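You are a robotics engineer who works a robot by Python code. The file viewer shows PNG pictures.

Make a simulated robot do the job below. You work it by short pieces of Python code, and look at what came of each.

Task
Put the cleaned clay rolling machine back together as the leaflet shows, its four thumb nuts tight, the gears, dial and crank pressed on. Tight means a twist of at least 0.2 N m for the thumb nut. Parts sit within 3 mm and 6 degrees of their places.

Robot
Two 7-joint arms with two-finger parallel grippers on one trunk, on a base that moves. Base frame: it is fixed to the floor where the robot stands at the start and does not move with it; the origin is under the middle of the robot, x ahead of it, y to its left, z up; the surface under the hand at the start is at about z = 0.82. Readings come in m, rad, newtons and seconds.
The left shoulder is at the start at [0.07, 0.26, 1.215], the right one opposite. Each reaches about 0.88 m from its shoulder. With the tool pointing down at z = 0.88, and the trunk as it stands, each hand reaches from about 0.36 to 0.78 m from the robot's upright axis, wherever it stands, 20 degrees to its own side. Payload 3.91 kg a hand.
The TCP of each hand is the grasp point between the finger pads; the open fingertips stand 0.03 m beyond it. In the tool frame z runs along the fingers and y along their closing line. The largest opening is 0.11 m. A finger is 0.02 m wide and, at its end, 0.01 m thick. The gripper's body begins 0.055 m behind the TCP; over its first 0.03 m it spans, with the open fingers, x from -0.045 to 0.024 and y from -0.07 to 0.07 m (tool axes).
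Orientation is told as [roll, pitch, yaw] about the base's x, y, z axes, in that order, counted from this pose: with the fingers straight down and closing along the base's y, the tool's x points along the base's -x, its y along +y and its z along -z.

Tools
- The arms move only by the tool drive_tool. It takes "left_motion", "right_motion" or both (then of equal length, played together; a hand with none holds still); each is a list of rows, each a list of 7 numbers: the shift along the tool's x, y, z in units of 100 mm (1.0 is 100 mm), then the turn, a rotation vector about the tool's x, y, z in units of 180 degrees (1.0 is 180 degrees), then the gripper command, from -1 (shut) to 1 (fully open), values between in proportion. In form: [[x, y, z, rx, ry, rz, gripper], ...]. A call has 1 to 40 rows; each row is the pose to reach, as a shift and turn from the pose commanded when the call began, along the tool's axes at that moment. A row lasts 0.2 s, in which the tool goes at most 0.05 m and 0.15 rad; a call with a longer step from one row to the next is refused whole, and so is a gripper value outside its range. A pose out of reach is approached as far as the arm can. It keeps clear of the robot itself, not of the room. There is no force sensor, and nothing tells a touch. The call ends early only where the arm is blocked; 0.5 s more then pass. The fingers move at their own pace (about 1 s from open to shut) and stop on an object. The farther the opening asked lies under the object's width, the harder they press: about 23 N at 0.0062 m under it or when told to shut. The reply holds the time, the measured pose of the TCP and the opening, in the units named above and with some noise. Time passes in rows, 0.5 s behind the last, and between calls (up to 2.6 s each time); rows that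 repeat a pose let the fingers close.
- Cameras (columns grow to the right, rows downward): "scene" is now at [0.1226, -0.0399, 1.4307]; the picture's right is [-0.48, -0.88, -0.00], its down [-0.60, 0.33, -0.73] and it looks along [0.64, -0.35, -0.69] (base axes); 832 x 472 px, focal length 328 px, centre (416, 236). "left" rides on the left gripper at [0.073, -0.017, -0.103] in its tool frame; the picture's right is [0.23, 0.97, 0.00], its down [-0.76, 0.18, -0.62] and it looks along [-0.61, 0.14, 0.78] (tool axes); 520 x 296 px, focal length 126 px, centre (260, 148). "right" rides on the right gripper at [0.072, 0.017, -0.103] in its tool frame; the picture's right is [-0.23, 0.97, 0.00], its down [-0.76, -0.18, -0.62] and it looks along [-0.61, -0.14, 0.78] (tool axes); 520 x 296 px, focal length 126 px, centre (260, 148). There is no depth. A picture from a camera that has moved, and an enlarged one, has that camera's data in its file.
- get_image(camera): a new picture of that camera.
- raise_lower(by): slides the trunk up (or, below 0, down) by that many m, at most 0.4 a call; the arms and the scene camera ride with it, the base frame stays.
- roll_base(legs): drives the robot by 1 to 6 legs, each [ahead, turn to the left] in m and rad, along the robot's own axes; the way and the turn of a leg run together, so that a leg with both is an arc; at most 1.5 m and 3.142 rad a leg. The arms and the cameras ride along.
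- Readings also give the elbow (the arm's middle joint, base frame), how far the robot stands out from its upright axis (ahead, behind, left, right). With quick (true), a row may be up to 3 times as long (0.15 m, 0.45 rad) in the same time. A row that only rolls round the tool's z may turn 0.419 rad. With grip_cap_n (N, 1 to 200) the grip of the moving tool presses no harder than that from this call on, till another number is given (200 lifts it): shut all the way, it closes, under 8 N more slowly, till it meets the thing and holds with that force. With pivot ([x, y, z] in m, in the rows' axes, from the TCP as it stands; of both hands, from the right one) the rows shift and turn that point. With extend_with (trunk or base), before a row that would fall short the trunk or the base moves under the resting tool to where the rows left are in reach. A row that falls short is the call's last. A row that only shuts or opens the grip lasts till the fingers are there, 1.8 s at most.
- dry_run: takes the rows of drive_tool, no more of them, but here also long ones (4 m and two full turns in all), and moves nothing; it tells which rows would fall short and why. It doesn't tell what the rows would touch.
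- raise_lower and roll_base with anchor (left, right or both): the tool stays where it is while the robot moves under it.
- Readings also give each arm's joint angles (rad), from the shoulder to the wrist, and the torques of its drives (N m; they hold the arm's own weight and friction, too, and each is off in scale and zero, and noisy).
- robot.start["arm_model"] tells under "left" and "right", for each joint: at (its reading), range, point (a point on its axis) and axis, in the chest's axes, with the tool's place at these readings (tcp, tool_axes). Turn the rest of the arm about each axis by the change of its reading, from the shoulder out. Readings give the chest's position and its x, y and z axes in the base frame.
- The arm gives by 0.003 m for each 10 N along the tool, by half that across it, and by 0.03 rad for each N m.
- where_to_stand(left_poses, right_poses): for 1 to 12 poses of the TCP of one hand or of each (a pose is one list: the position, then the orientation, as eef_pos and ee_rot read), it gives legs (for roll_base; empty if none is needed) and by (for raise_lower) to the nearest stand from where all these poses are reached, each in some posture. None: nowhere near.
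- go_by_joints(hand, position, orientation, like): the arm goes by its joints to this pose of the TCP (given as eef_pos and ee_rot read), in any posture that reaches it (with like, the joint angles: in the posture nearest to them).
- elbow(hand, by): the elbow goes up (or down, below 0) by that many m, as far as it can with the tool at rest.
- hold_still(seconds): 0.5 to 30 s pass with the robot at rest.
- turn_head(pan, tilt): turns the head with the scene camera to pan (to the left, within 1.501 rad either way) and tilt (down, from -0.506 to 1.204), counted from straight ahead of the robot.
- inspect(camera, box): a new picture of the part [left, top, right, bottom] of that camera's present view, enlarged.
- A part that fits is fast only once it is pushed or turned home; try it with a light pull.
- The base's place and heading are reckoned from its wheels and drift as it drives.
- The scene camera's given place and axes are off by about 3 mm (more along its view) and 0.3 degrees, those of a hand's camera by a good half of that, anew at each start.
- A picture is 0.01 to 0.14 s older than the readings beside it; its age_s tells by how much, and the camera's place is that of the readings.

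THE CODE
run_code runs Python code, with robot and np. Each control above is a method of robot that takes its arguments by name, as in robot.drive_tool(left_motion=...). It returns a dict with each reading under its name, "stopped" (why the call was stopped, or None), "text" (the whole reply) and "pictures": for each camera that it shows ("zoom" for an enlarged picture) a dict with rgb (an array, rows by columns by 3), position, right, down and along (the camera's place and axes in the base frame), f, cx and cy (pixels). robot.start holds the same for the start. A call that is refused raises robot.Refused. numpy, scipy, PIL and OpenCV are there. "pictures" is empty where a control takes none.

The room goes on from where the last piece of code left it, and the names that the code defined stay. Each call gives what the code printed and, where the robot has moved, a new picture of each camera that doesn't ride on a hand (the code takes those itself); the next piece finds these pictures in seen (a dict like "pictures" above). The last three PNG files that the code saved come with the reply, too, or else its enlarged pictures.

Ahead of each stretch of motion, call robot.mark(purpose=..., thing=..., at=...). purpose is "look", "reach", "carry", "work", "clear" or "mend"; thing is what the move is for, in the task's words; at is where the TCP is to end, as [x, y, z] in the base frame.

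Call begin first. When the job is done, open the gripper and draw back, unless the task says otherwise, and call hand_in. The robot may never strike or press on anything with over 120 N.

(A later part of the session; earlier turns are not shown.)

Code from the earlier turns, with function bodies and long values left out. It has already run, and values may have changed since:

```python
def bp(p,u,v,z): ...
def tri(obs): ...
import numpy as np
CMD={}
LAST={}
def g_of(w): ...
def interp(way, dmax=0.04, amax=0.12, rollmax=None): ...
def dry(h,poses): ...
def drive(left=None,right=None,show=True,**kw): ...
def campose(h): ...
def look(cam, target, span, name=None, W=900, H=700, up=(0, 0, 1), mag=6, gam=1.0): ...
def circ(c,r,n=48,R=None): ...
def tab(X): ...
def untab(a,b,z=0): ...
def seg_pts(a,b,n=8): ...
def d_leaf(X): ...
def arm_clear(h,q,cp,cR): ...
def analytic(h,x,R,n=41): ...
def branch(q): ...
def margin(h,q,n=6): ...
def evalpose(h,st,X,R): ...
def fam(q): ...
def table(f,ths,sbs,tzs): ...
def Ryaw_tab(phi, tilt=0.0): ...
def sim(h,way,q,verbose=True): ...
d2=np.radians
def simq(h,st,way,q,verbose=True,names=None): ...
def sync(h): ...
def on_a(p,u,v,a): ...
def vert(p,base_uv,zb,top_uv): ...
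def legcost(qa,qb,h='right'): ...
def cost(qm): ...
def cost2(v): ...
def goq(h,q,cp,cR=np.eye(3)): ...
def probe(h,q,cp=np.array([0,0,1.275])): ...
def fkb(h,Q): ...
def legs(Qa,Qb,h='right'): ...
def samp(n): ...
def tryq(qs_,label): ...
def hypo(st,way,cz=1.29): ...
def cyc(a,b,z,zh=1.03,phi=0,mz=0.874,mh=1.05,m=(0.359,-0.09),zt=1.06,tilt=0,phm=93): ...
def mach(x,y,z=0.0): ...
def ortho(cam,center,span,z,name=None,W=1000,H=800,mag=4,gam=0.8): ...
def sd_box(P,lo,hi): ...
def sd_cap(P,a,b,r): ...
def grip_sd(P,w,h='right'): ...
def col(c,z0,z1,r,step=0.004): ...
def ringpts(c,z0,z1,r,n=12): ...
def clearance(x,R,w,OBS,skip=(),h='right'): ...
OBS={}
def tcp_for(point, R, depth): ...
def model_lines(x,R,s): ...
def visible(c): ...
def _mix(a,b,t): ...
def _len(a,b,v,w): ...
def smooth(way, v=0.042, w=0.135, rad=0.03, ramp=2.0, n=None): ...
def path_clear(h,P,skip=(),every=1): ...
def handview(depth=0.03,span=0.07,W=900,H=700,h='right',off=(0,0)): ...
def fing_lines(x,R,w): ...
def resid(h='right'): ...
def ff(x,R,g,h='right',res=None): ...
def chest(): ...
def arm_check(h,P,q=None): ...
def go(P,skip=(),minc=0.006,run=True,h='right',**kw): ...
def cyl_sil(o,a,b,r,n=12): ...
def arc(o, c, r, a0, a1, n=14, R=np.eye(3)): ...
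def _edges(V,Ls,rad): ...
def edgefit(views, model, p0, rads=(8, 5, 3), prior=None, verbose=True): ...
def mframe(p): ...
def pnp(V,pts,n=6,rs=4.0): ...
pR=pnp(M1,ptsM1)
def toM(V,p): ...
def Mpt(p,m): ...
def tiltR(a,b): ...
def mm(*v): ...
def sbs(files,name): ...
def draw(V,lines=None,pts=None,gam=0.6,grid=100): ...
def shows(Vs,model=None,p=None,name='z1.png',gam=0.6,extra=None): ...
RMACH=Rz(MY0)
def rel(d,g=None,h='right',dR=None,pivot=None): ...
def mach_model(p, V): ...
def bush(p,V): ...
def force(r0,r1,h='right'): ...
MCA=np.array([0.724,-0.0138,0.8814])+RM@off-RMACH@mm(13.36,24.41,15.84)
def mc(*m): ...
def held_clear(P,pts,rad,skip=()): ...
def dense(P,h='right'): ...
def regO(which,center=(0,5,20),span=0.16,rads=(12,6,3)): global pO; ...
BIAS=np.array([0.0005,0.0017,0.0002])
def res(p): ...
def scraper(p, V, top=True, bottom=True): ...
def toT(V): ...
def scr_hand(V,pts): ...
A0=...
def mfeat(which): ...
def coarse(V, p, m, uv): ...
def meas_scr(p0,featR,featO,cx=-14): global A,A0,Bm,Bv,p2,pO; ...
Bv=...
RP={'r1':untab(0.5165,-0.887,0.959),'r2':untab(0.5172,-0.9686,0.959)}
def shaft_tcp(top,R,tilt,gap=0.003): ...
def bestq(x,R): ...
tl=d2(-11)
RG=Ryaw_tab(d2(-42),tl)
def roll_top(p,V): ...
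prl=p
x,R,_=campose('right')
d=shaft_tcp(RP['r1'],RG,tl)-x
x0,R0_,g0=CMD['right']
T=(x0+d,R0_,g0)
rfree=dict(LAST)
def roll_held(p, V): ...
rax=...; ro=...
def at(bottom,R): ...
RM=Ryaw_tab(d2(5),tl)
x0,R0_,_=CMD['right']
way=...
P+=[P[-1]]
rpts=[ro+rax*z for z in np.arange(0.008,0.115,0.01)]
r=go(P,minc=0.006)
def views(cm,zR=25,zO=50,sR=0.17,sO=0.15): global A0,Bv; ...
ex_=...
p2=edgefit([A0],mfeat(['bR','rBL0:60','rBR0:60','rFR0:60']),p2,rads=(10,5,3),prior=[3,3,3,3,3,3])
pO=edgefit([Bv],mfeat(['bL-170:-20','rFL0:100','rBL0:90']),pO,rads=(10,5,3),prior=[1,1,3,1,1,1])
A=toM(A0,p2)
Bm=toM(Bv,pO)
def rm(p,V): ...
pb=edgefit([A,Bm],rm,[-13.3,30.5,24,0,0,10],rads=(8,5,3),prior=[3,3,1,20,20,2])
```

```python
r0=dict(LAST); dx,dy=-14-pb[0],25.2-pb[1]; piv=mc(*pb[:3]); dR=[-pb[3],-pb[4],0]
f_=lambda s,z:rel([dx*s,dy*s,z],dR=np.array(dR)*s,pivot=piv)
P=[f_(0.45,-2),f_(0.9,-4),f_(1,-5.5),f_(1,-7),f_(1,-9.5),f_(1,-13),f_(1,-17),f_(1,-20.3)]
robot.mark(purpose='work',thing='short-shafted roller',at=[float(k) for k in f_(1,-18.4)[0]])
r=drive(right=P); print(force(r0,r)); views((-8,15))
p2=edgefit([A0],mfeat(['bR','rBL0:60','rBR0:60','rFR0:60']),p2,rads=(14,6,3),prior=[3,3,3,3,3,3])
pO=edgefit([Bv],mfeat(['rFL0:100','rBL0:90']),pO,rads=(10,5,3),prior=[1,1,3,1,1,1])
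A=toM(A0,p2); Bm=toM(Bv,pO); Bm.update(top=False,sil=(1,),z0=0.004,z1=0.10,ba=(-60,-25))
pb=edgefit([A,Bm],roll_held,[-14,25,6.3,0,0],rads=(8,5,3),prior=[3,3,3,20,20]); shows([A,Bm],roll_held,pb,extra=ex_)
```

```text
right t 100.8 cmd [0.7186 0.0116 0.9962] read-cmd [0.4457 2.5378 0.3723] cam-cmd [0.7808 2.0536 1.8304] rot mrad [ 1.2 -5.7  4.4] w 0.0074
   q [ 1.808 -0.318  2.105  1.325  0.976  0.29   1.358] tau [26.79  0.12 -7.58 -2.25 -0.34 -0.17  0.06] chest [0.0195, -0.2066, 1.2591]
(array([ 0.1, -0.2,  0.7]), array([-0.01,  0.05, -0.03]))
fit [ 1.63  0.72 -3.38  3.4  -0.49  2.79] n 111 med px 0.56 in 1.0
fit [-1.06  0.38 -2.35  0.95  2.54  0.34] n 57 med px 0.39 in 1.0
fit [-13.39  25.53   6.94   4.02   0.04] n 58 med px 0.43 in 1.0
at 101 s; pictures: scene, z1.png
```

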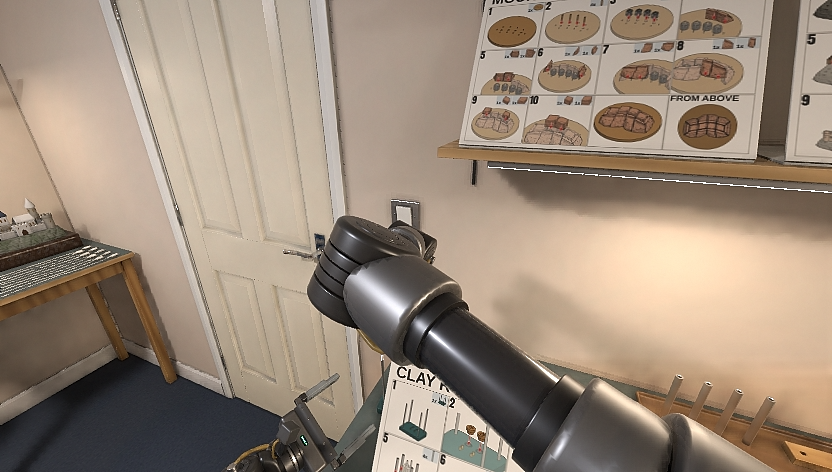

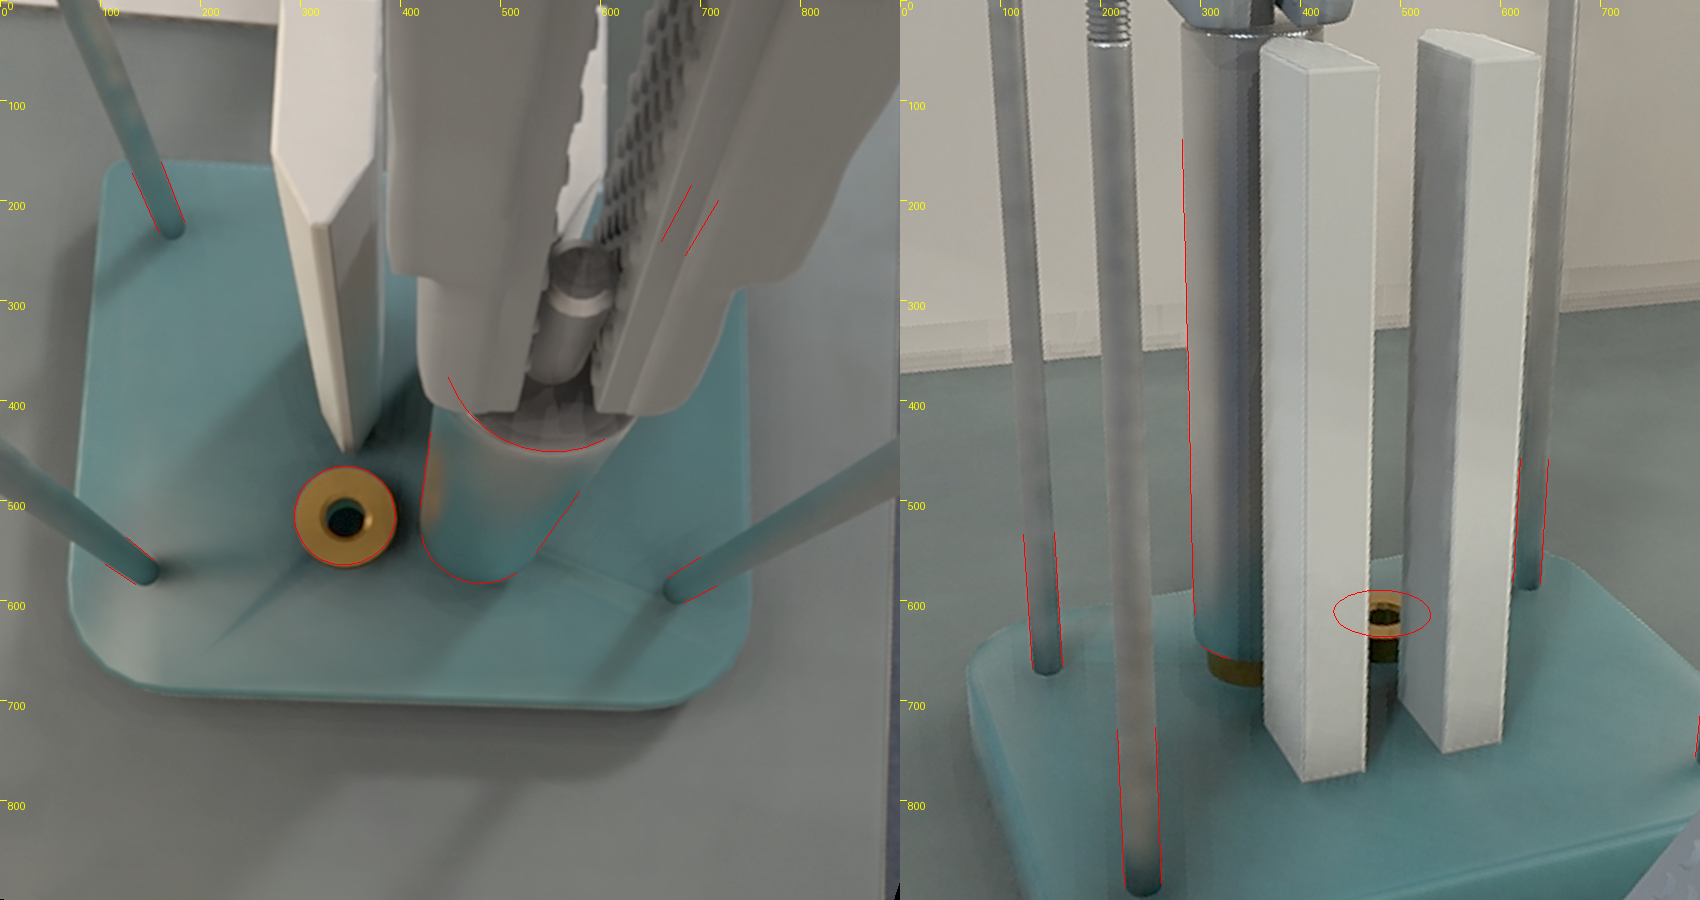

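```python
OBS['roL']=np.vstack([ringpts(mc(-14,25,0),0.84,MCA[2]+0.127,0.0125),col(mc(-14,25,0),0.96,MCA[2]+0.153,0.004)])
x0,R0_,_=CMD['right']; go_=g_of(0.02)
def plan_r2(phi,tld):
    tl=d2(tld); RG=Ryaw_tab(d2(phi),tl); XG=shaft_tcp(RP['r2'],RG,tl,gap=0.008)-BIAS
    P=[(x0+[0,0,0.002],R0_,go_),(x0+[0,0,0.002],R0_,go_)]
    way=[P[-1],(np.r_[x0[:2],1.04],R0_,go_),(np.r_[(x0+RMACH@mm(100,0,0))[:2],1.04],Ryaw_tab(d2(20),d2(-5)),go_),(untab(0.35,-0.50,1.02),Ryaw_tab(d2(60),d2(6)),g_of(0.024)),(untab(0.42,-0.80,1.02),Ryaw_tab(d2(phi-15),tl*0.85),g_of(0.024)),(XG-RG[:,2]*0.04+[0,0,0.002],RG,g_of(0.024))]
    return P+smooth(way,rad=[0.02,0.05,0.08,0.06]),XG,RG,tl
for phi,tld in [(125,25),(130,24)]:
    P,XG,RG,tl2=plan_r2(phi,tld); go(P,skip=('roL',),run=False)
    ro2=RG.T@(RP['r2']-BIAS-[0,0,.12]-XG); a2=lambda b,ph:(np.array(b)-Ryaw_tab(d2(ph),tl2)@ro2,Ryaw_tab(d2(ph),tl2),1)
    for phm in (-30,0,25):
        W=P[2::3]+[(XG,RG,1),(XG+[0,0,.04],RG,1),a2(untab(0.44,-0.83,0.882),phi-15),a2(untab(0.38,-0.60,0.875),phi*.6+phm*.4),a2(untab(0.37,-0.35,0.87),phi*.2+phm*.8),a2(mc(85,76,30),phm),a2(mc(18,70,26),phm),a2(mc(14,25,6),phm)]
        print('  ',phm,len(W),dry('right',W)[:120],arm_check('right',interp([CMD['right']]+W)))
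```

```text
26 rows (0.0101, 'sR', 'tip', 0) {'q': array([ 1.77,  1.27,  1.47,  0.77,  1.12,  0.04, -1.74]), 'err': np.float64(0.0), 'leaf': np.float64(0.102), 'shelf': np.float64(0.048), 'marg': np.float64(0.09)} every row is in reach
NOT RUN
   -30 16 right hand would fall short: row 14, 15 (row 14: joint 3, 5 at its end (1 is at the shoulder); short by 0.018 m and 0.05 {'q': array([1.74, 0.28, 2.46, 0.73, 1.47, 0.58, 2.19]), 'err': np.float64(0.0212), 'leaf': np.float64(0.104), 'shelf': np.float64(0.026), 'marg': np.float64(0.0)}
   0 16 right hand would fall short: row 14, 15, 16 (row 14: joint 3 at its end (1 is at the shoulder); short by 0.076 m and 0.1 {'q': array([1.73, 0.27, 2.57, 0.67, 1.47, 0.84, 1.79]), 'err': np.float64(0.055), 'leaf': np.float64(0.101), 'shelf': np.float64(0.034), 'marg': np.float64(0.0)}
   25 16 right hand would fall short: row 14, 15, 16 (row 14: joint 3 at its end (1 is at the shoulder); short by 0.074 m and 0.1 {'q': array([1.72, 0.23, 2.57, 0.64, 1.47, 1.07, 1.43]), 'err': np.float64(0.0887), 'leaf': np.float64(0.098), 'shelf': np.float64(0.041), 'marg': np.float64(0.0)}
26 rows (0.0101, 'sR', 'tip', 0) {'q': array([ 1.81,  1.3 ,  1.43,  0.74,  1.15,  0.01, -1.82]), 'err': np.float64(0.0), 'leaf': np.float64(0.102), 'shelf': np.float64(0.045), 'marg': np.float64(0.09)} every row is in reach
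NOT RUN
   -30 16 right hand would fall short: row 14, 15 (row 14: joint 3, 5 at its end (1 is at the shoulder); short by 0.007 m and 0.01 {'q': array([1.75, 0.25, 2.42, 0.75, 1.47, 0.55, 2.18]), 'err': np.float64(0.0189), 'leaf': np.float64(0.1), 'shelf': np.float64(0.029), 'marg': np.float64(0.0)}
   0 16 right hand would fall short: row 14, 15, 16 (row 14: joint 3, 5 at its end (1 is at the shoulder); short by 0.068 m and  {'q': array([1.67, 0.3 , 2.57, 0.5 , 1.47, 0.88, 1.95]), 'err': np.float64(0.0661), 'leaf': np.float64(0.097), 'shelf': np.float64(0.034), 'marg': np.float64(0.0)}
   25 16 right hand would fall short: row 14, 15, 16 (row 14: joint 3 at its end (1 is at the shoulder); short by 0.067 m and 0.1 {'q': array([1.8 , 0.17, 2.57, 0.85, 1.21, 1.04, 1.19]), 'err': np.float64(0.0814), 'leaf': np.float64(0.092), 'shelf': np.float64(0.04), 'marg': np.float64(0.0)}
at 101 s; pictures: scene
```

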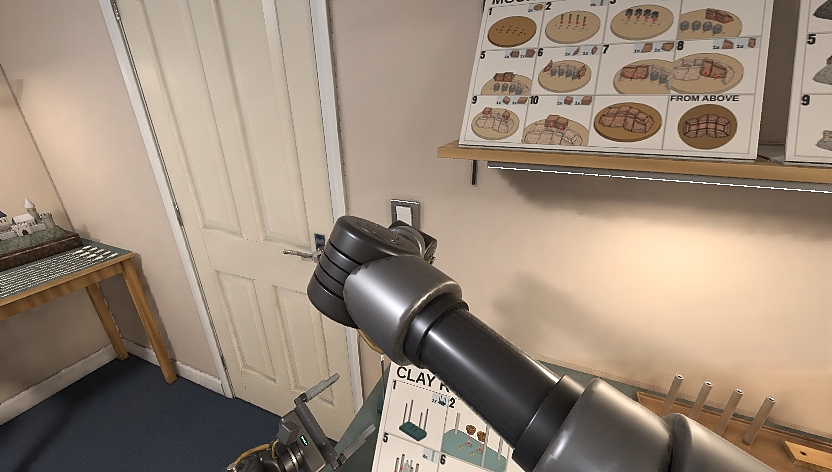

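```python
P,XG,RG,tl2=plan_r2(128,24)
ro2=RG.T@(RP['r2']-BIAS-[0,0,.12]-XG); a2=lambda b,ph:(np.array(b)-Ryaw_tab(d2(ph),tl2)@ro2,Ryaw_tab(d2(ph),tl2),1)
for phm in (-40,-48,-56):
    phi=128
    W=P[2::3]+[P[-1],(XG,RG,1),(XG+[0,0,.04],RG,1),a2(untab(0.44,-0.83,0.882),phi-20),a2(untab(0.35,-0.62,0.875),phi*.6+phm*.4),a2(untab(0.33,-0.40,0.87),phi*.25+phm*.75),a2(mc(110,2,26),phm),a2(mc(45,9,25),phm),a2(mc(18,29,24),phm),a2(mc(14,25,6),phm)]
    print('  ',phm,len(W),dry('right',W)[:120],arm_check('right',interp([CMD['right']]+W)),bestq(*W[-1][:2]))
```

```text
-40 18 every row is in reach {'q': array([1.84, 0.21, 2.47, 1.02, 1.28, 0.52, 2.11]), 'err': np.float64(0.0), 'leaf': np.float64(0.103), 'shelf': np.float64(0.04), 'marg': np.float64(0.0)} (np.float64(0.11), array([1.81, 0.2 , 2.39, 0.98, 1.35, 0.46, 2.16]))
   -48 18 every row is in reach {'q': array([1.87, 0.18, 2.43, 1.13, 1.24, 0.43, 2.16]), 'err': np.float64(0.0), 'leaf': np.float64(0.104), 'shelf': np.float64(0.04), 'marg': np.float64(0.01)} (np.float64(0.15), array([1.86, 0.17, 2.41, 1.12, 1.26, 0.42, 2.17]))
   -56 18 every row is in reach {'q': array([1.89, 0.14, 2.41, 1.23, 1.2 , 0.35, 2.21]), 'err': np.float64(0.0), 'leaf': np.float64(0.104), 'shelf': np.float64(0.039), 'marg': np.float64(0.02)} (np.float64(0.21), array([1.87, 0.12, 2.35, 1.21, 1.26, 0.31, 2.25]))
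at 101 s; pictures: scene
```

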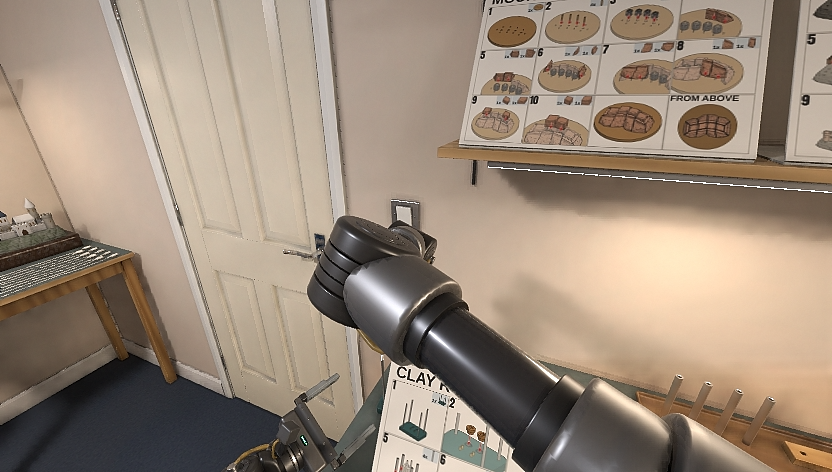

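```python
robot.mark(purpose='reach',thing='long-shafted roller',at=[float(k) for k in XG])
r=go(P,skip=('roL',),minc=0.007)
if r:
    H1=look('right',RP['r2']-[0,0,0.02],0.13,W=900,H=1000,up=[0,0,1]); 
    shows([H1],roll_held,[*((RP['r2']-[0,0,.12])*1e3),0,0],extra=lambda V:[circ(RP['r2']+[0,0,.042],.003)])
    Bv=look('left',Mpt(pO,(-5,10,80)),0.19,W=800,H=900); pO=edgefit([Bv],mfeat(['rFL0:130','rBL0:130','rFR0:130']),pO,rads=(10,5,3),prior=[3,3,3,1,1,1])
    Bm=toM(Bv,pO); Bm.update(ta=(-70,-10),sil=(1,),z0=0.004,z1=0.11,ba=(-60,-25))
    pb=edgefit([Bm],roll_held,[-13.6,25.3,6.5,0,0],rads=(8,5,3),prior=[.5,.5,3,20,20]); shows([Bm],roll_held,pb,'z2.png',extra=lambda V:[circ(mm(-14,25,152),.003)])
```

```text
26 rows (0.0101, 'sR', 'tip', 0) {'q': array([ 1.81,  1.3 ,  1.44,  0.73,  1.14,  0.03, -1.78]), 'err': np.float64(0.0), 'leaf': np.float64(0.102), 'shelf': np.float64(0.045), 'marg': np.float64(0.09)} every row is in reach
right t 106.5 cmd [ 0.7288 -0.8546  1.0353] read-cmd [1.1362 2.5663 0.5845] cam-cmd [-0.2321  2.345   1.2049] rot mrad [ 4.5  3.  -2.1] w 0.0232
   q [ 1.841  1.293  1.471  0.756  1.105  0.077 -1.817] tau [ 1.1  -8.27 -5.8  -0.5  -0.78 -0.27 -0.01] chest [0.0191, -0.206, 1.2639]
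fit [-1.23  0.47 -2.24  0.92  2.63  0.31] n 82 med px 0.32 in 1.0
fit [-13.54  25.31   5.55   5.54   0.81] n 29 med px 0.37 in 1.0
at 106 s; pictures: scene, z1.png, z2.png
```

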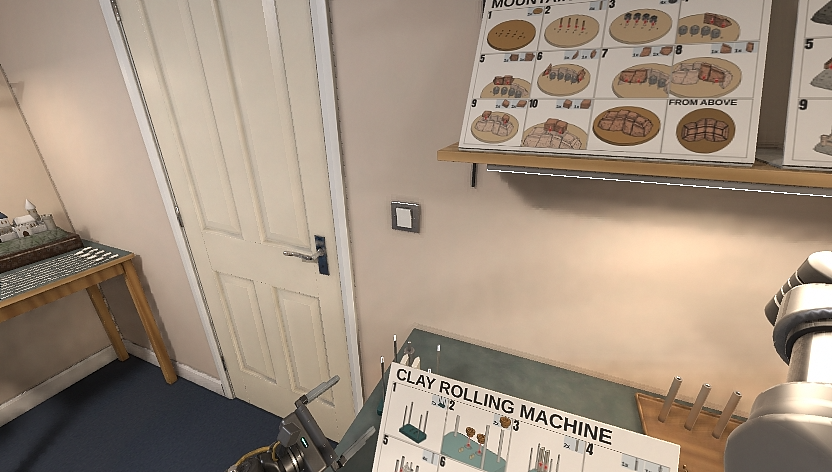

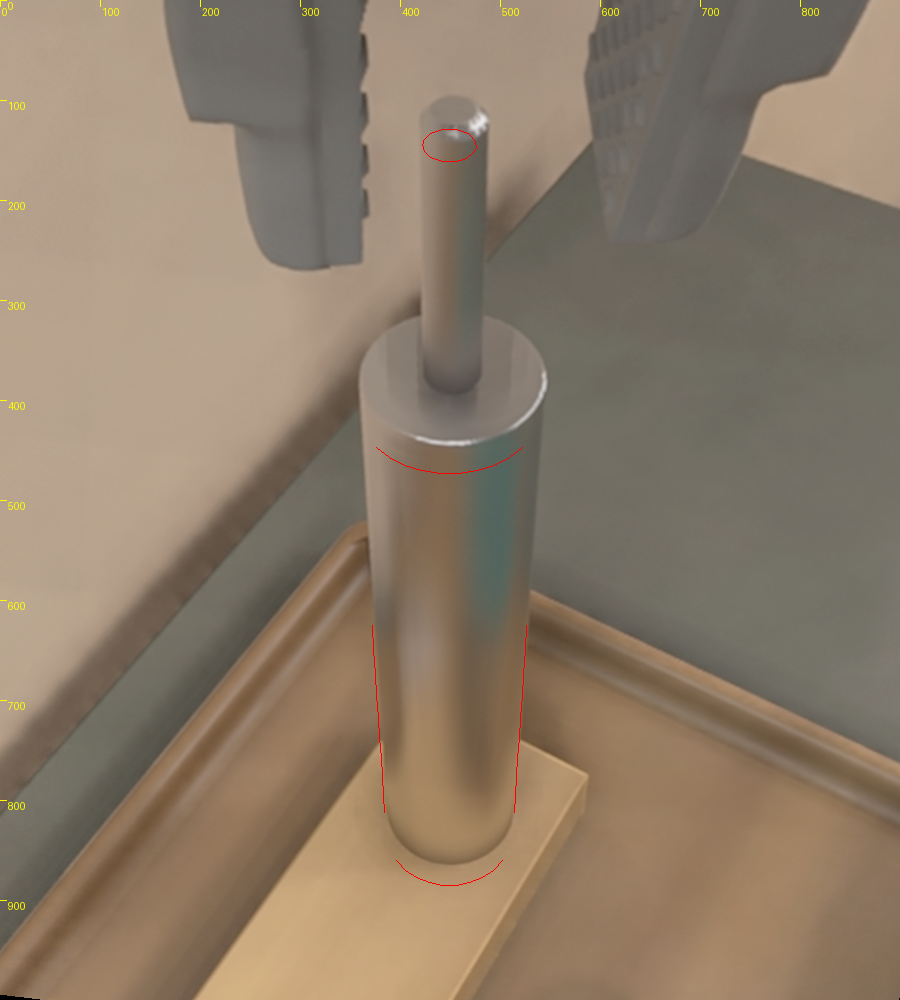

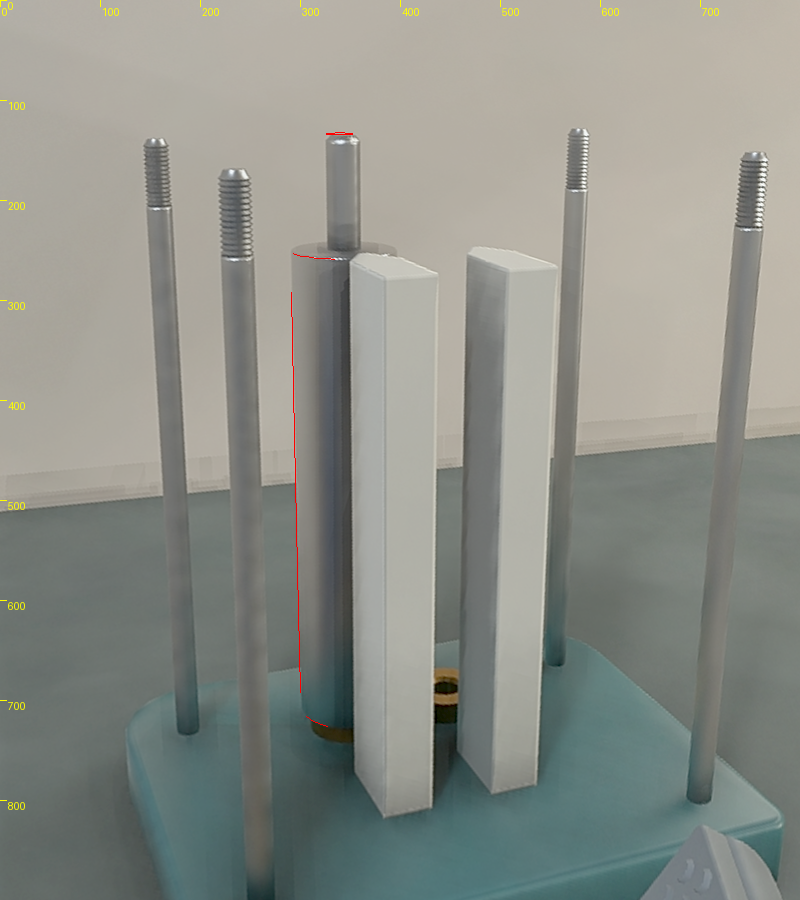

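```python
H1.update(z0=0.01,z1=0.11,ta=(-170,170))
c0=bp(H1,453,378,0.9585)
p=edgefit([H1],lambda p,V:roll_held([*p,0,0],V),(c0-[0,0,.12])*1e3,rads=(12,6,3),prior=[5,5,2]); shows([H1],lambda p,V:roll_held([*p,0,0],V),p)
top=mm(*p)+[0,0,.12]; print(tab(top))
```

```text
fit [ 744.32 -881.15  839.12] n 38 med px 0.39 in 1.0
[ 0.5199 -0.9675  0.9591]
at 106 s; pictures: z1.png
```

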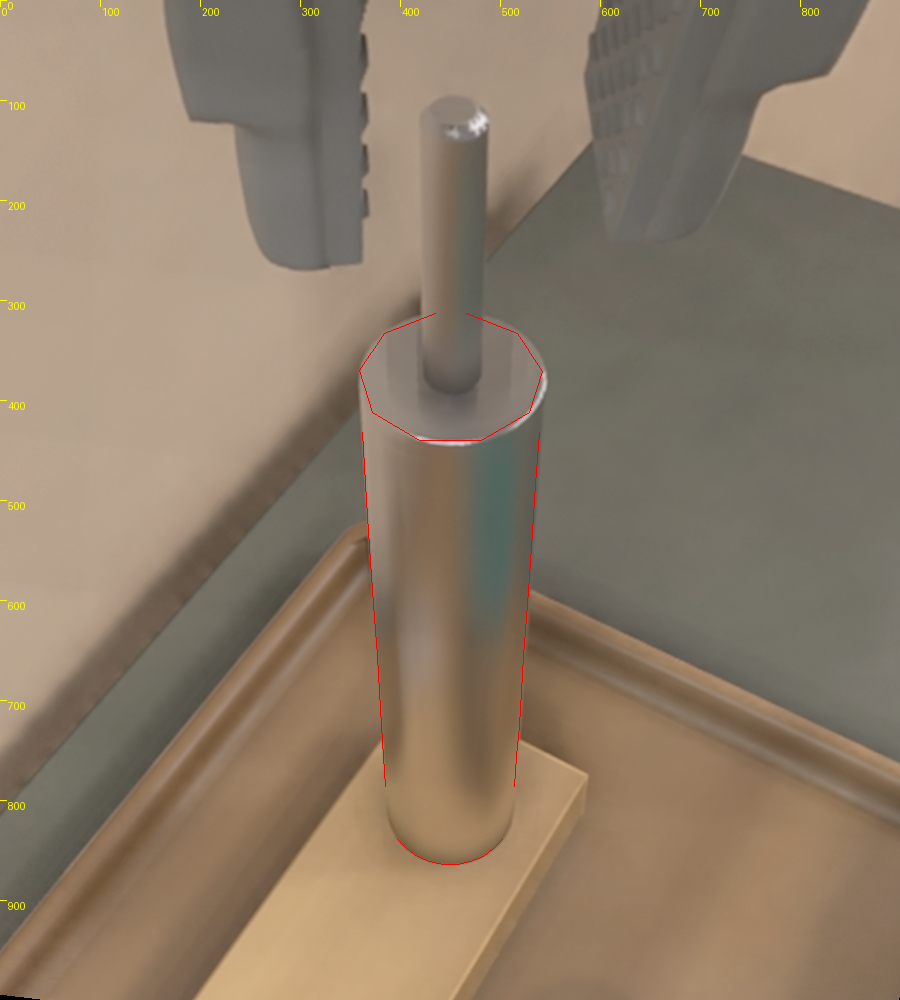

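```python
x,R,_=campose('right'); Xt=top+[0,0,0.0183]-R@np.array([-0.0012,0,0.021]); d=Xt-x; print(d*1e3)
x0,R0_,g0=CMD['right']; T=(x0+d,R0_,g0)
P=smooth([CMD['right'],T],v=0.015,ramp=1.5); P+=[P[-1],(T[0],T[1],-1.0)]
r=go(P,skip=('r2',),minc=0.007)
if r:
    H2=look('right',top-[0,0,0.04],0.11,W=800,H=1000,up=[0,0,1]); H2['x'],H2['R'],_=campose('right'); H2.update(z0=0.01,z1=0.11)
    p=edgefit([H2],roll_held,[*((top-[0,0,.12])*1e3),0,0],rads=(16,8,4),prior=[3,3,.5,20,20]); shows([H2],roll_held,p)
    ro=H2['R'].T@(mm(*p[:3])-H2['x']); rax=H2['R'].T@tiltR(p[3],p[4])[:,2]; print(ro,rax,RG.T@[0,0,1])
```

```text
[ 11.1735 -20.5803 -40.3513]
7 rows (0.0454, 'wall', 'body', 4) {'q': array([ 1.8 ,  1.46,  1.77,  0.48,  0.95,  0.32, -1.84]), 'err': np.float64(0.0), 'leaf': np.float64(0.142), 'shelf': np.float64(0.049), 'marg': np.float64(0.37)} every row is in reach
right t 109.4 cmd [ 0.7399 -0.8751  0.995 ] read-cmd [ 0.1627  2.4466 -0.4643] cam-cmd [0.0411 2.1732 1.8045] rot mrad [ 0.3 -3.   6.3] w 0.0077
   q [ 1.782  1.44   1.772  0.511  0.953  0.281 -1.84 ] tau [-0.52 -6.28 -3.71 -1.95 -0.41 -0.02  0.03] chest [0.0191, -0.2059, 1.264]
fit [ 744.78 -881.55  839.21    0.83   -5.17] n 40 med px 0.49 in 0.95
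[ 0.0553 -0.0005  0.1479] [-0.4061 -0.0021 -0.9138] [-0.4067  0.     -0.9135]
at 109 s; pictures: scene, z1.png
```

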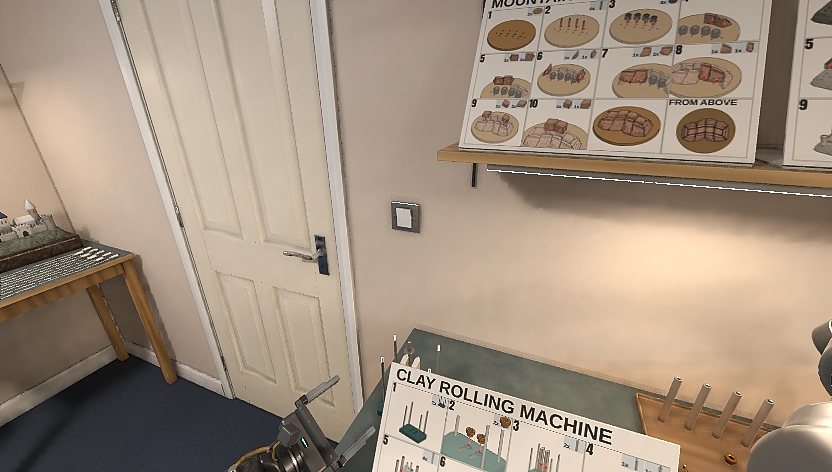

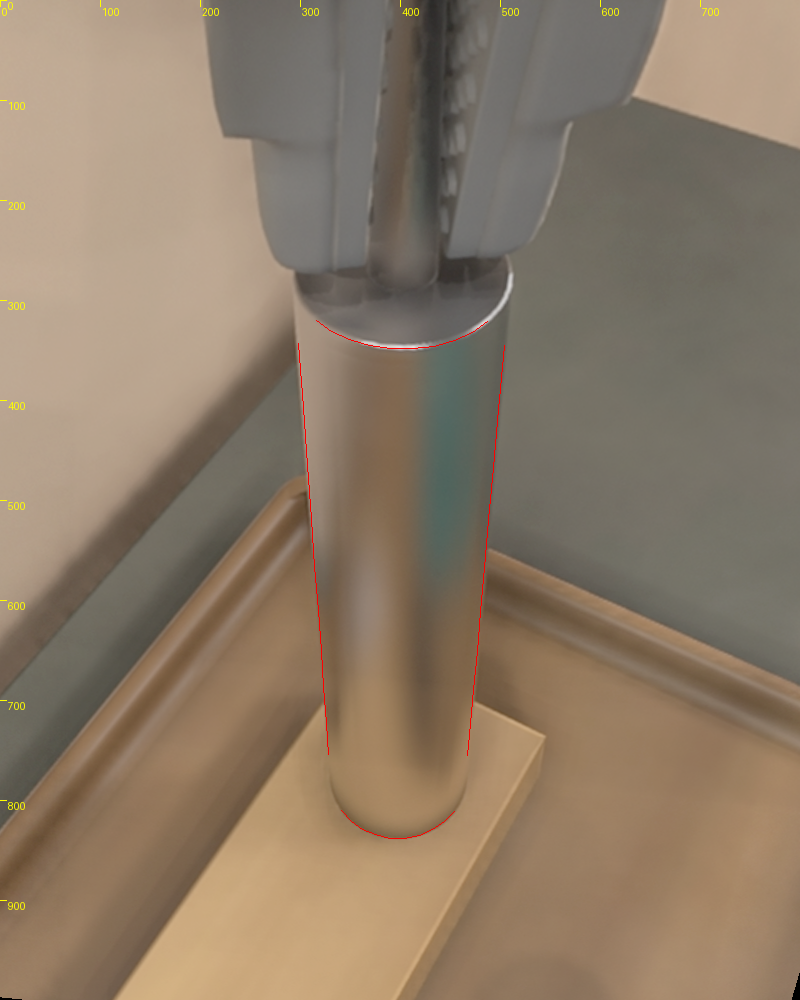

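```python
OBS.pop('r2'); DX=np.array([0.0012,0,0])
MCA=MCA+RMACH@mm(-1.0,0.66-0.4,-0.4); print(MCA)
ro=ro+DX
def a2(b,ph): R=Ryaw_tab(d2(ph),tl2); return (np.array(b)-R@ro,R,-1)
x0,R0_,_=CMD['right']; phm=-48
way=[CMD['right'],(x0+[0,0,0.042],R0_,-1),a2(untab(0.44,-0.84,0.884),108),a2(untab(0.36,-0.62,0.875),58),a2(untab(0.335,-0.40,0.87),-4),a2(mc(115,2,27),phm),a2(mc(44,10,24),phm),a2(mc(19,29,22),phm)]
P=smooth(way,v=0.036,w=0.14,rad=[0.018,0.05,0.08,0.08,0.03,0.012],ramp=3); P+=[P[-1]]
rpts=[ro+rax*z for z in np.arange(0.008,0.115,0.01)]
print(held_clear(dense(P),rpts,0.0125),held_clear(dense(P),[ro-rax*0.007],0.004))
robot.mark(purpose='carry',thing='long-shafted roller',at=[float(k) for k in a2(mc(14,25,6),phm)[0]])
r=go(P,minc=0.006)
if r:
    views((10,20),zR=45,sR=0.18,zO=70,sO=0.18); Bm=toM(Bv,pO); Bm['stub']=(0.001,0.0105)
    shows([toM(A0,p2),Bm],roll_held,[19,29,22,0,0],extra=ex_)
```

```text
[ 0.6984 -0.0002  0.8365]
(0.0043, 'sR', 127) (0.005, 'bR', 127)
32 rows (0.0137, 'roL', 'tip', 30) {'q': array([1.9 , 0.19, 2.46, 1.14, 1.22, 0.47, 2.14]), 'err': np.float64(0.0), 'leaf': np.float64(0.108), 'shelf': np.float64(0.038), 'marg': np.float64(0.04)} every row is in reach
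right t 116.2 cmd [ 0.7298 -0.0292  1.0166] read-cmd [-0.3262  2.9744 -0.6931] cam-cmd [-1.6981  1.9817 -0.3453] rot mrad [-4.8 -3.7  3.2] w 0.0077
   q [1.897 0.175 2.44  1.141 1.227 0.456 2.152] tau [26.38 -3.66 -3.35 -3.66  1.01 -0.44  0.03] chest [0.0202, -0.2065, 1.2614]
at 116 s; pictures: scene, z1.png
```

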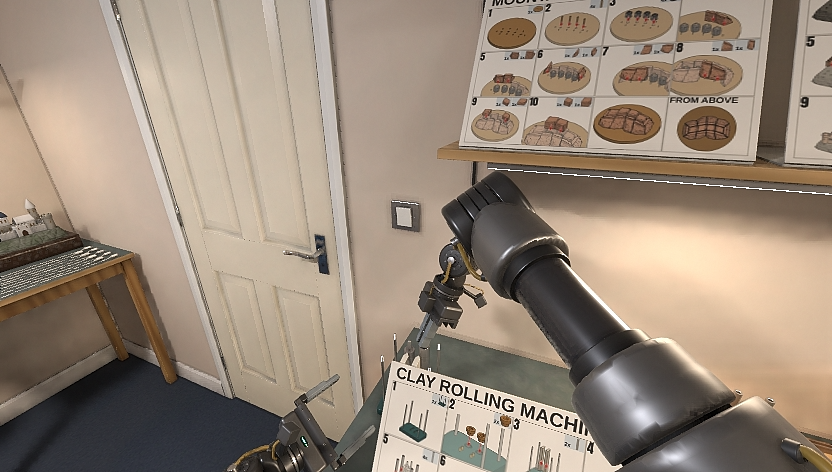

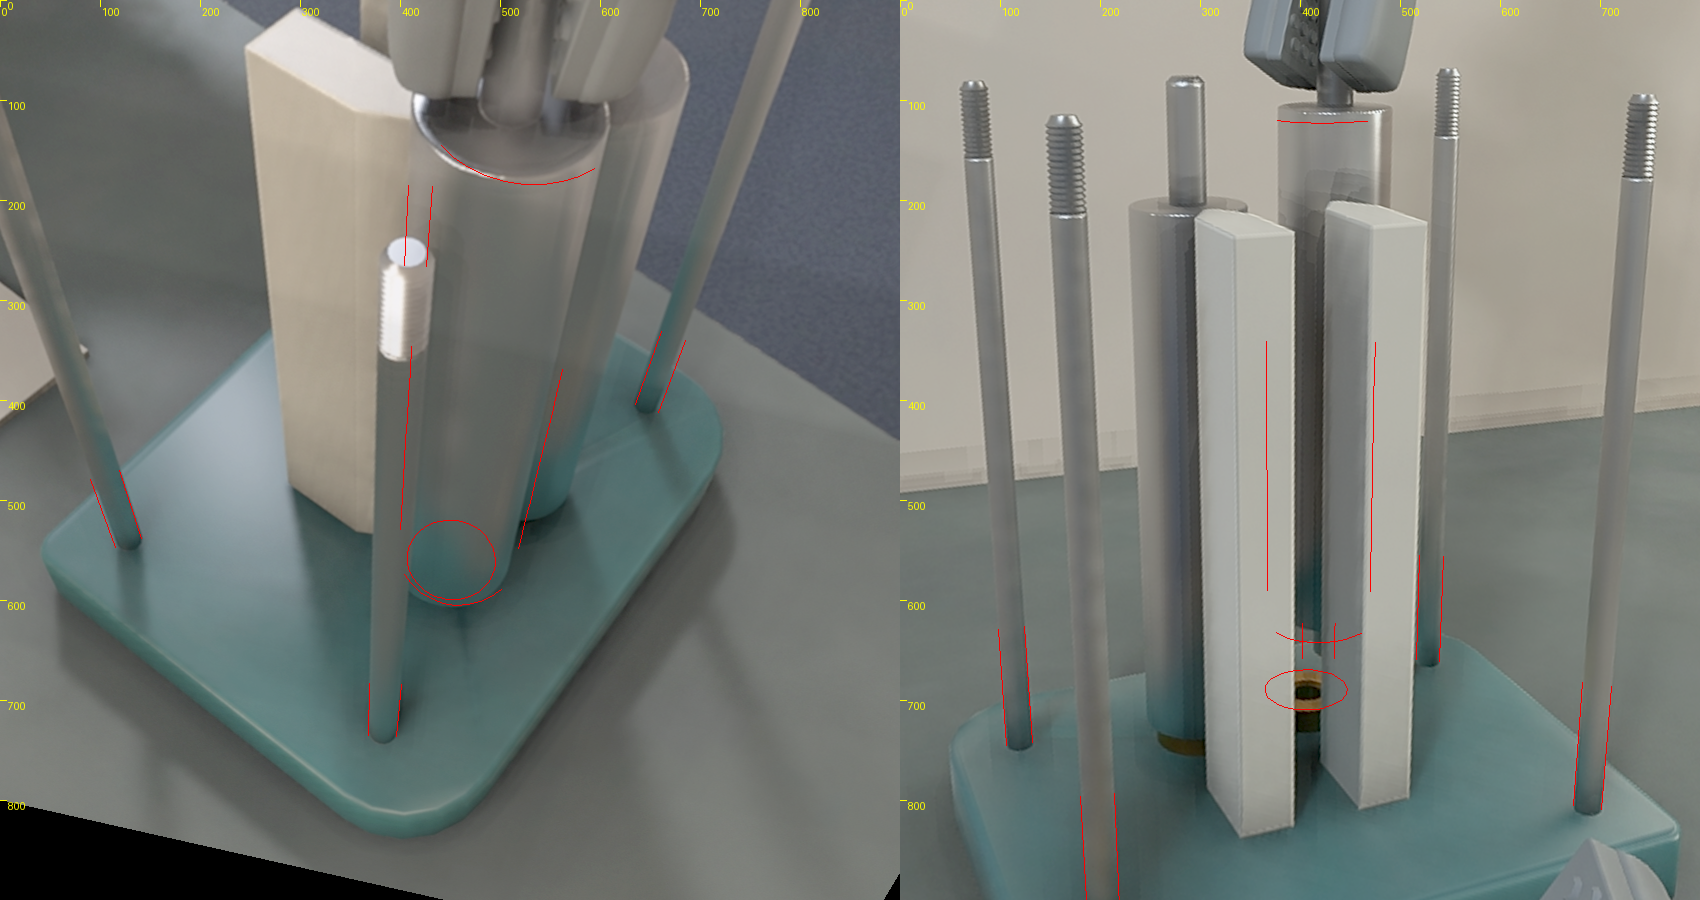

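```python
p2=edgefit([A0],mfeat(['rBL0:130','rBR0:130','rFR0:90']),p2,rads=(10,5,3),prior=[3,3,3,3,3,3])
pO=edgefit([Bv],mfeat(['rFL0:130','rBL0:130','rFR0:130']),pO,rads=(10,5,3),prior=[3,3,3,1,1,1])
A=toM(A0,p2); Bm=toM(Bv,pO)
def rm(p,V):
    o=V['position']; R=tiltR(p[3],p[4]); c=mm(*p[:3]); z=R[:,2]; r=0.0124
    if V['cam']=='left': return cyl_sil(o,c+z*.104,c+z*.117,r,6)+[arc(o,c+z*.1197,r,-50,50,8,R),cyl_sil(o,c-z*.006,c-z*.009,.004,5)[1]]
    return [arc(o,c+z*.120,r,-80,80,14,R),arc(o,c,r,-20,70,10,R),cyl_sil(o,c+z*.004,c+z*.11,r,14)[0]]
X,e=tri([(Bm,435,107),(A,511,108)]); print(X,e)
pb=edgefit([A,Bm],rm,[X[0]*1e3,X[1]*1e3,X[2]*1e3-120,0,0],rads=(8,5,3),prior=[3,3,3,20,20]); shows([A,Bm],rm,pb,extra=ex_)
```

```text
fit [ 0.68  1.75 -3.57  5.3  -0.56  2.72] n 85 med px 0.32 in 1.0
fit [-1.23  0.49 -2.26  0.93  2.69  0.31] n 79 med px 0.3 in 1.0
[0.022  0.0291 0.1441] [0.00012872405612438477, 0.00012872405612439166]
fit [22.12 29.42 24.49  2.47 -0.84] n 57 med px 0.31 in 1.0
at 116 s; pictures: z1.png
```

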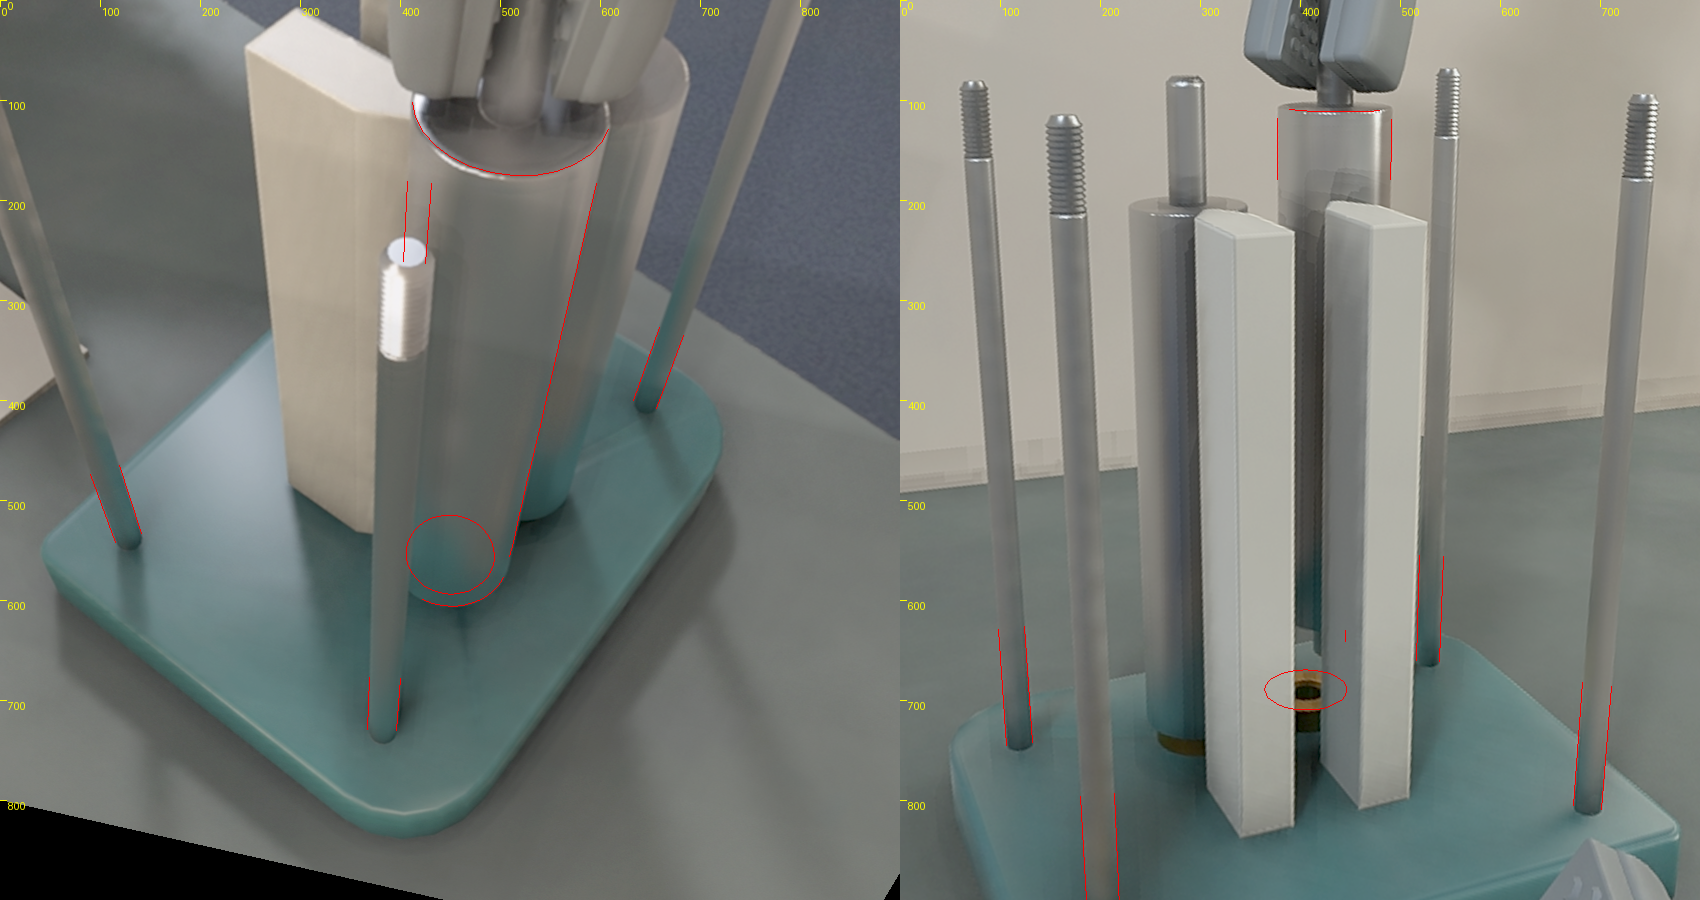

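```python
dx,dy=14.4-pb[0],25.3-pb[1]
P=[rel([dx*s,dy*s,z]) for s,z in ((0.4,-2),(0.85,-4.5),(1,-5.8))]
r=drive(right=P); r0=dict(r)
def meas_r(p0):
    global p2,pO,A,Bm
    views((10,20),zR=45,sR=0.18,zO=70,sO=0.18)
    p2=edgefit([A0],mfeat(['rBL0:130','rBR0:130','rFR0:90']),p2,rads=(12,6,3),prior=[3,3,3,3,3,3])
    pO=edgefit([Bv],mfeat(['rFL0:130','rBL0:130','rFR0:130']),pO,rads=(10,5,3),prior=[3,3,3,1,1,1])
    A=toM(A0,p2); Bm=toM(Bv,pO); p=edgefit([A,Bm],rm,p0,rads=(10,5,3),prior=[3,3,3,20,20]); shows([A,Bm],rm,p); return p
def rm(p,V):
    o=V['position']; R=tiltR(p[3],p[4]); c=mm(*p[:3]); z=R[:,2]; r=0.0124
    if V['cam']=='left': return cyl_sil(o,c+z*.112,c+z*.118,r,5)[:2 if p[2]>15 else 0]+cyl_sil(o,c+z*.121,c+z*.125,.004,5)+[arc(o,c+z*.1197,r,-50,-10,8,R)]
    return [arc(o,c+z*.120,r,-80,80,14,R),arc(o,c,r,-10,70,10,R),cyl_sil(o,c+z*.004,c+z*.11,r,14)[0]]
pb=meas_r([14.4,25.3,18.7,2,-1])
```

```text
right t 117.3 cmd [ 0.7264 -0.0211  1.0108] read-cmd [-0.6366  3.9093  1.3069] cam-cmd [-1.6405  2.7771  0.5683] rot mrad [-3.8 -3.3  3.3] w 0.0077
   q [1.888 0.161 2.449 1.14  1.216 0.447 2.159] tau [26.17 -3.34 -3.23 -3.71  1.05 -0.39  0.03] chest [0.0202, -0.2065, 1.2614]
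fit [ 0.94  2.91 -3.22  5.65 -0.51  2.66] n 84 med px 0.34 in 1.0
fit [-1.34  0.46 -2.22  0.93  2.74  0.31] n 80 med px 0.29 in 1.0
fit [14.72 25.12 19.15  2.69 -1.74] n 66 med px 0.3 in 1.0
at 117 s; pictures: scene, z1.png
```

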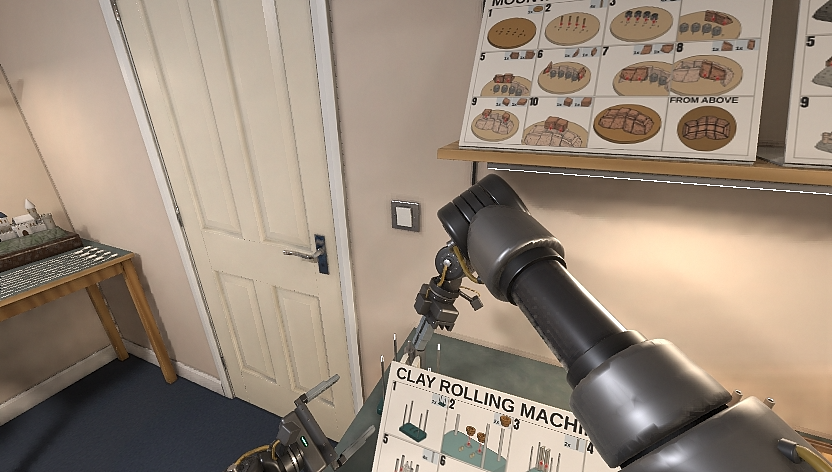

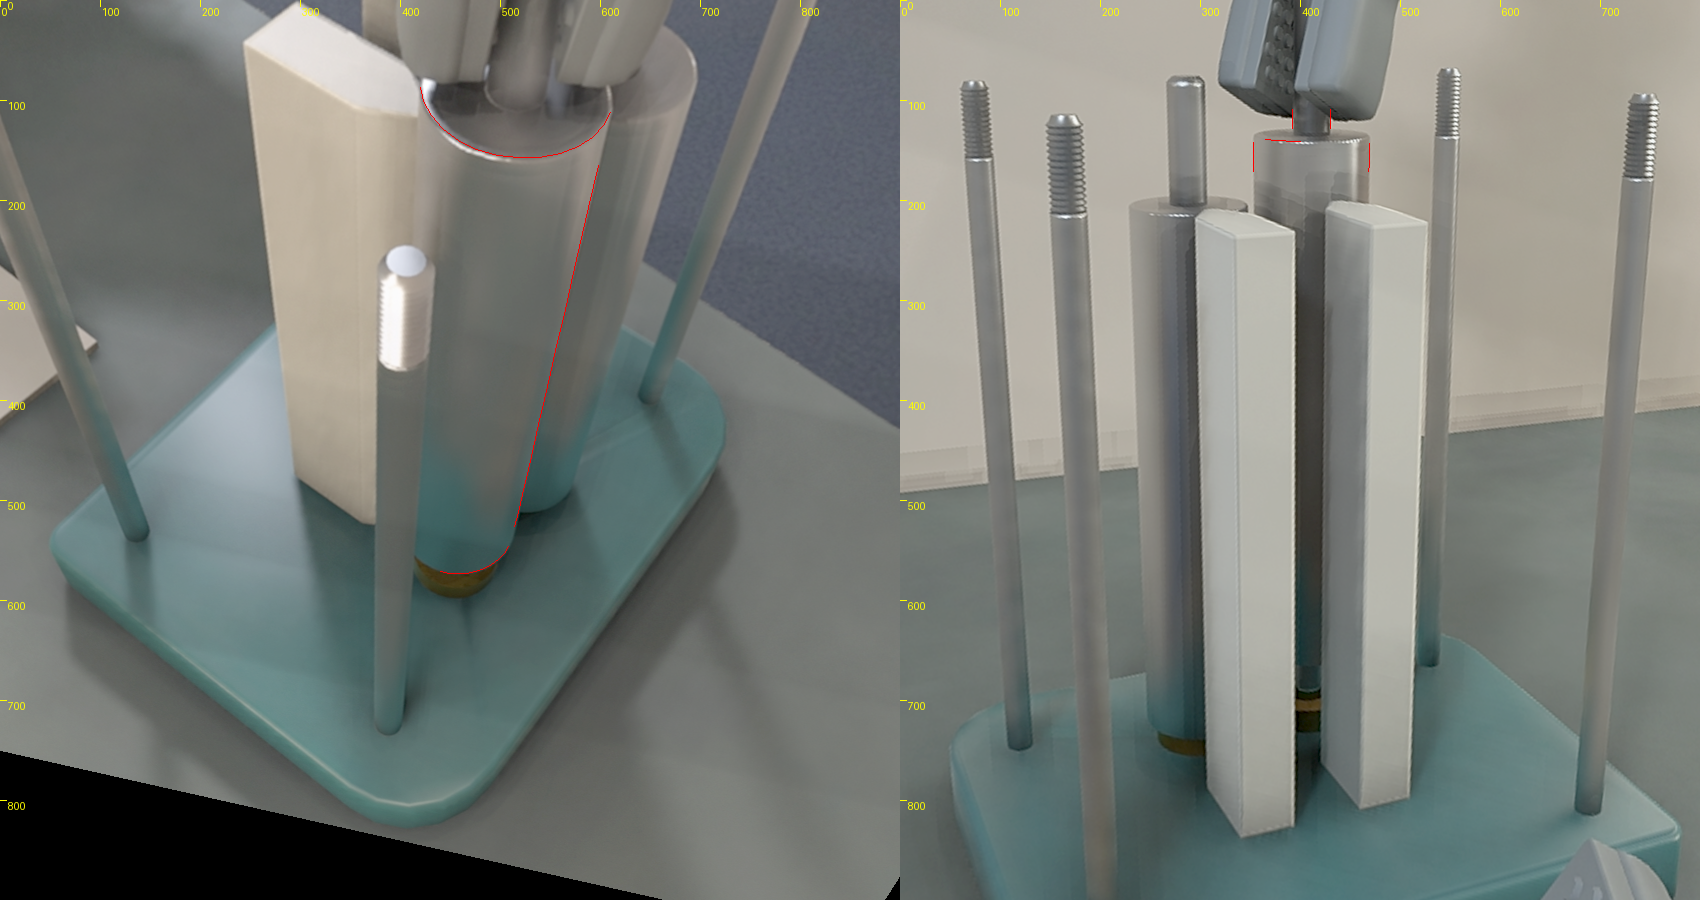

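```python
P=[rel([-0.5,0,z]) for z in (-1.5,-4,-8,-12,-15.5)]
robot.mark(purpose='work',thing='long-shafted roller',at=[float(k) for k in rel([-0.5,0,-13])[0]])
r=drive(right=P); print(force(r0,r))
pb=meas_r([14.2,25.1,6.3,2,-1])
```

```text
right t 118.7 cmd [ 0.7265 -0.0206  0.9953] read-cmd [-1.7826  2.8114  2.2069] cam-cmd [-2.3094  2.7352  3.3481] rot mrad [-2.5 -6.8  1.8] w 0.0077
   q [1.861 0.164 2.457 1.129 1.204 0.428 2.152] tau [23.08 -3.08 -3.06 -2.54  0.68 -0.17  0.06] chest [0.0188, -0.2069, 1.263]
(array([ 0.1, -0.4, -5.4]), array([-0.01,  0.04, -0.04]))
fit [ 0.53  2.93 -2.85  4.9  -0.41  2.65] n 83 med px 0.39 in 1.0
fit [-0.74 -0.13 -2.72  1.03  2.66  0.39] n 80 med px 0.34 in 1.0
fit [13.71 25.37  5.58  7.31 -0.11] n 56 med px 0.27 in 1.0
at 119 s; pictures: scene, z1.png
```

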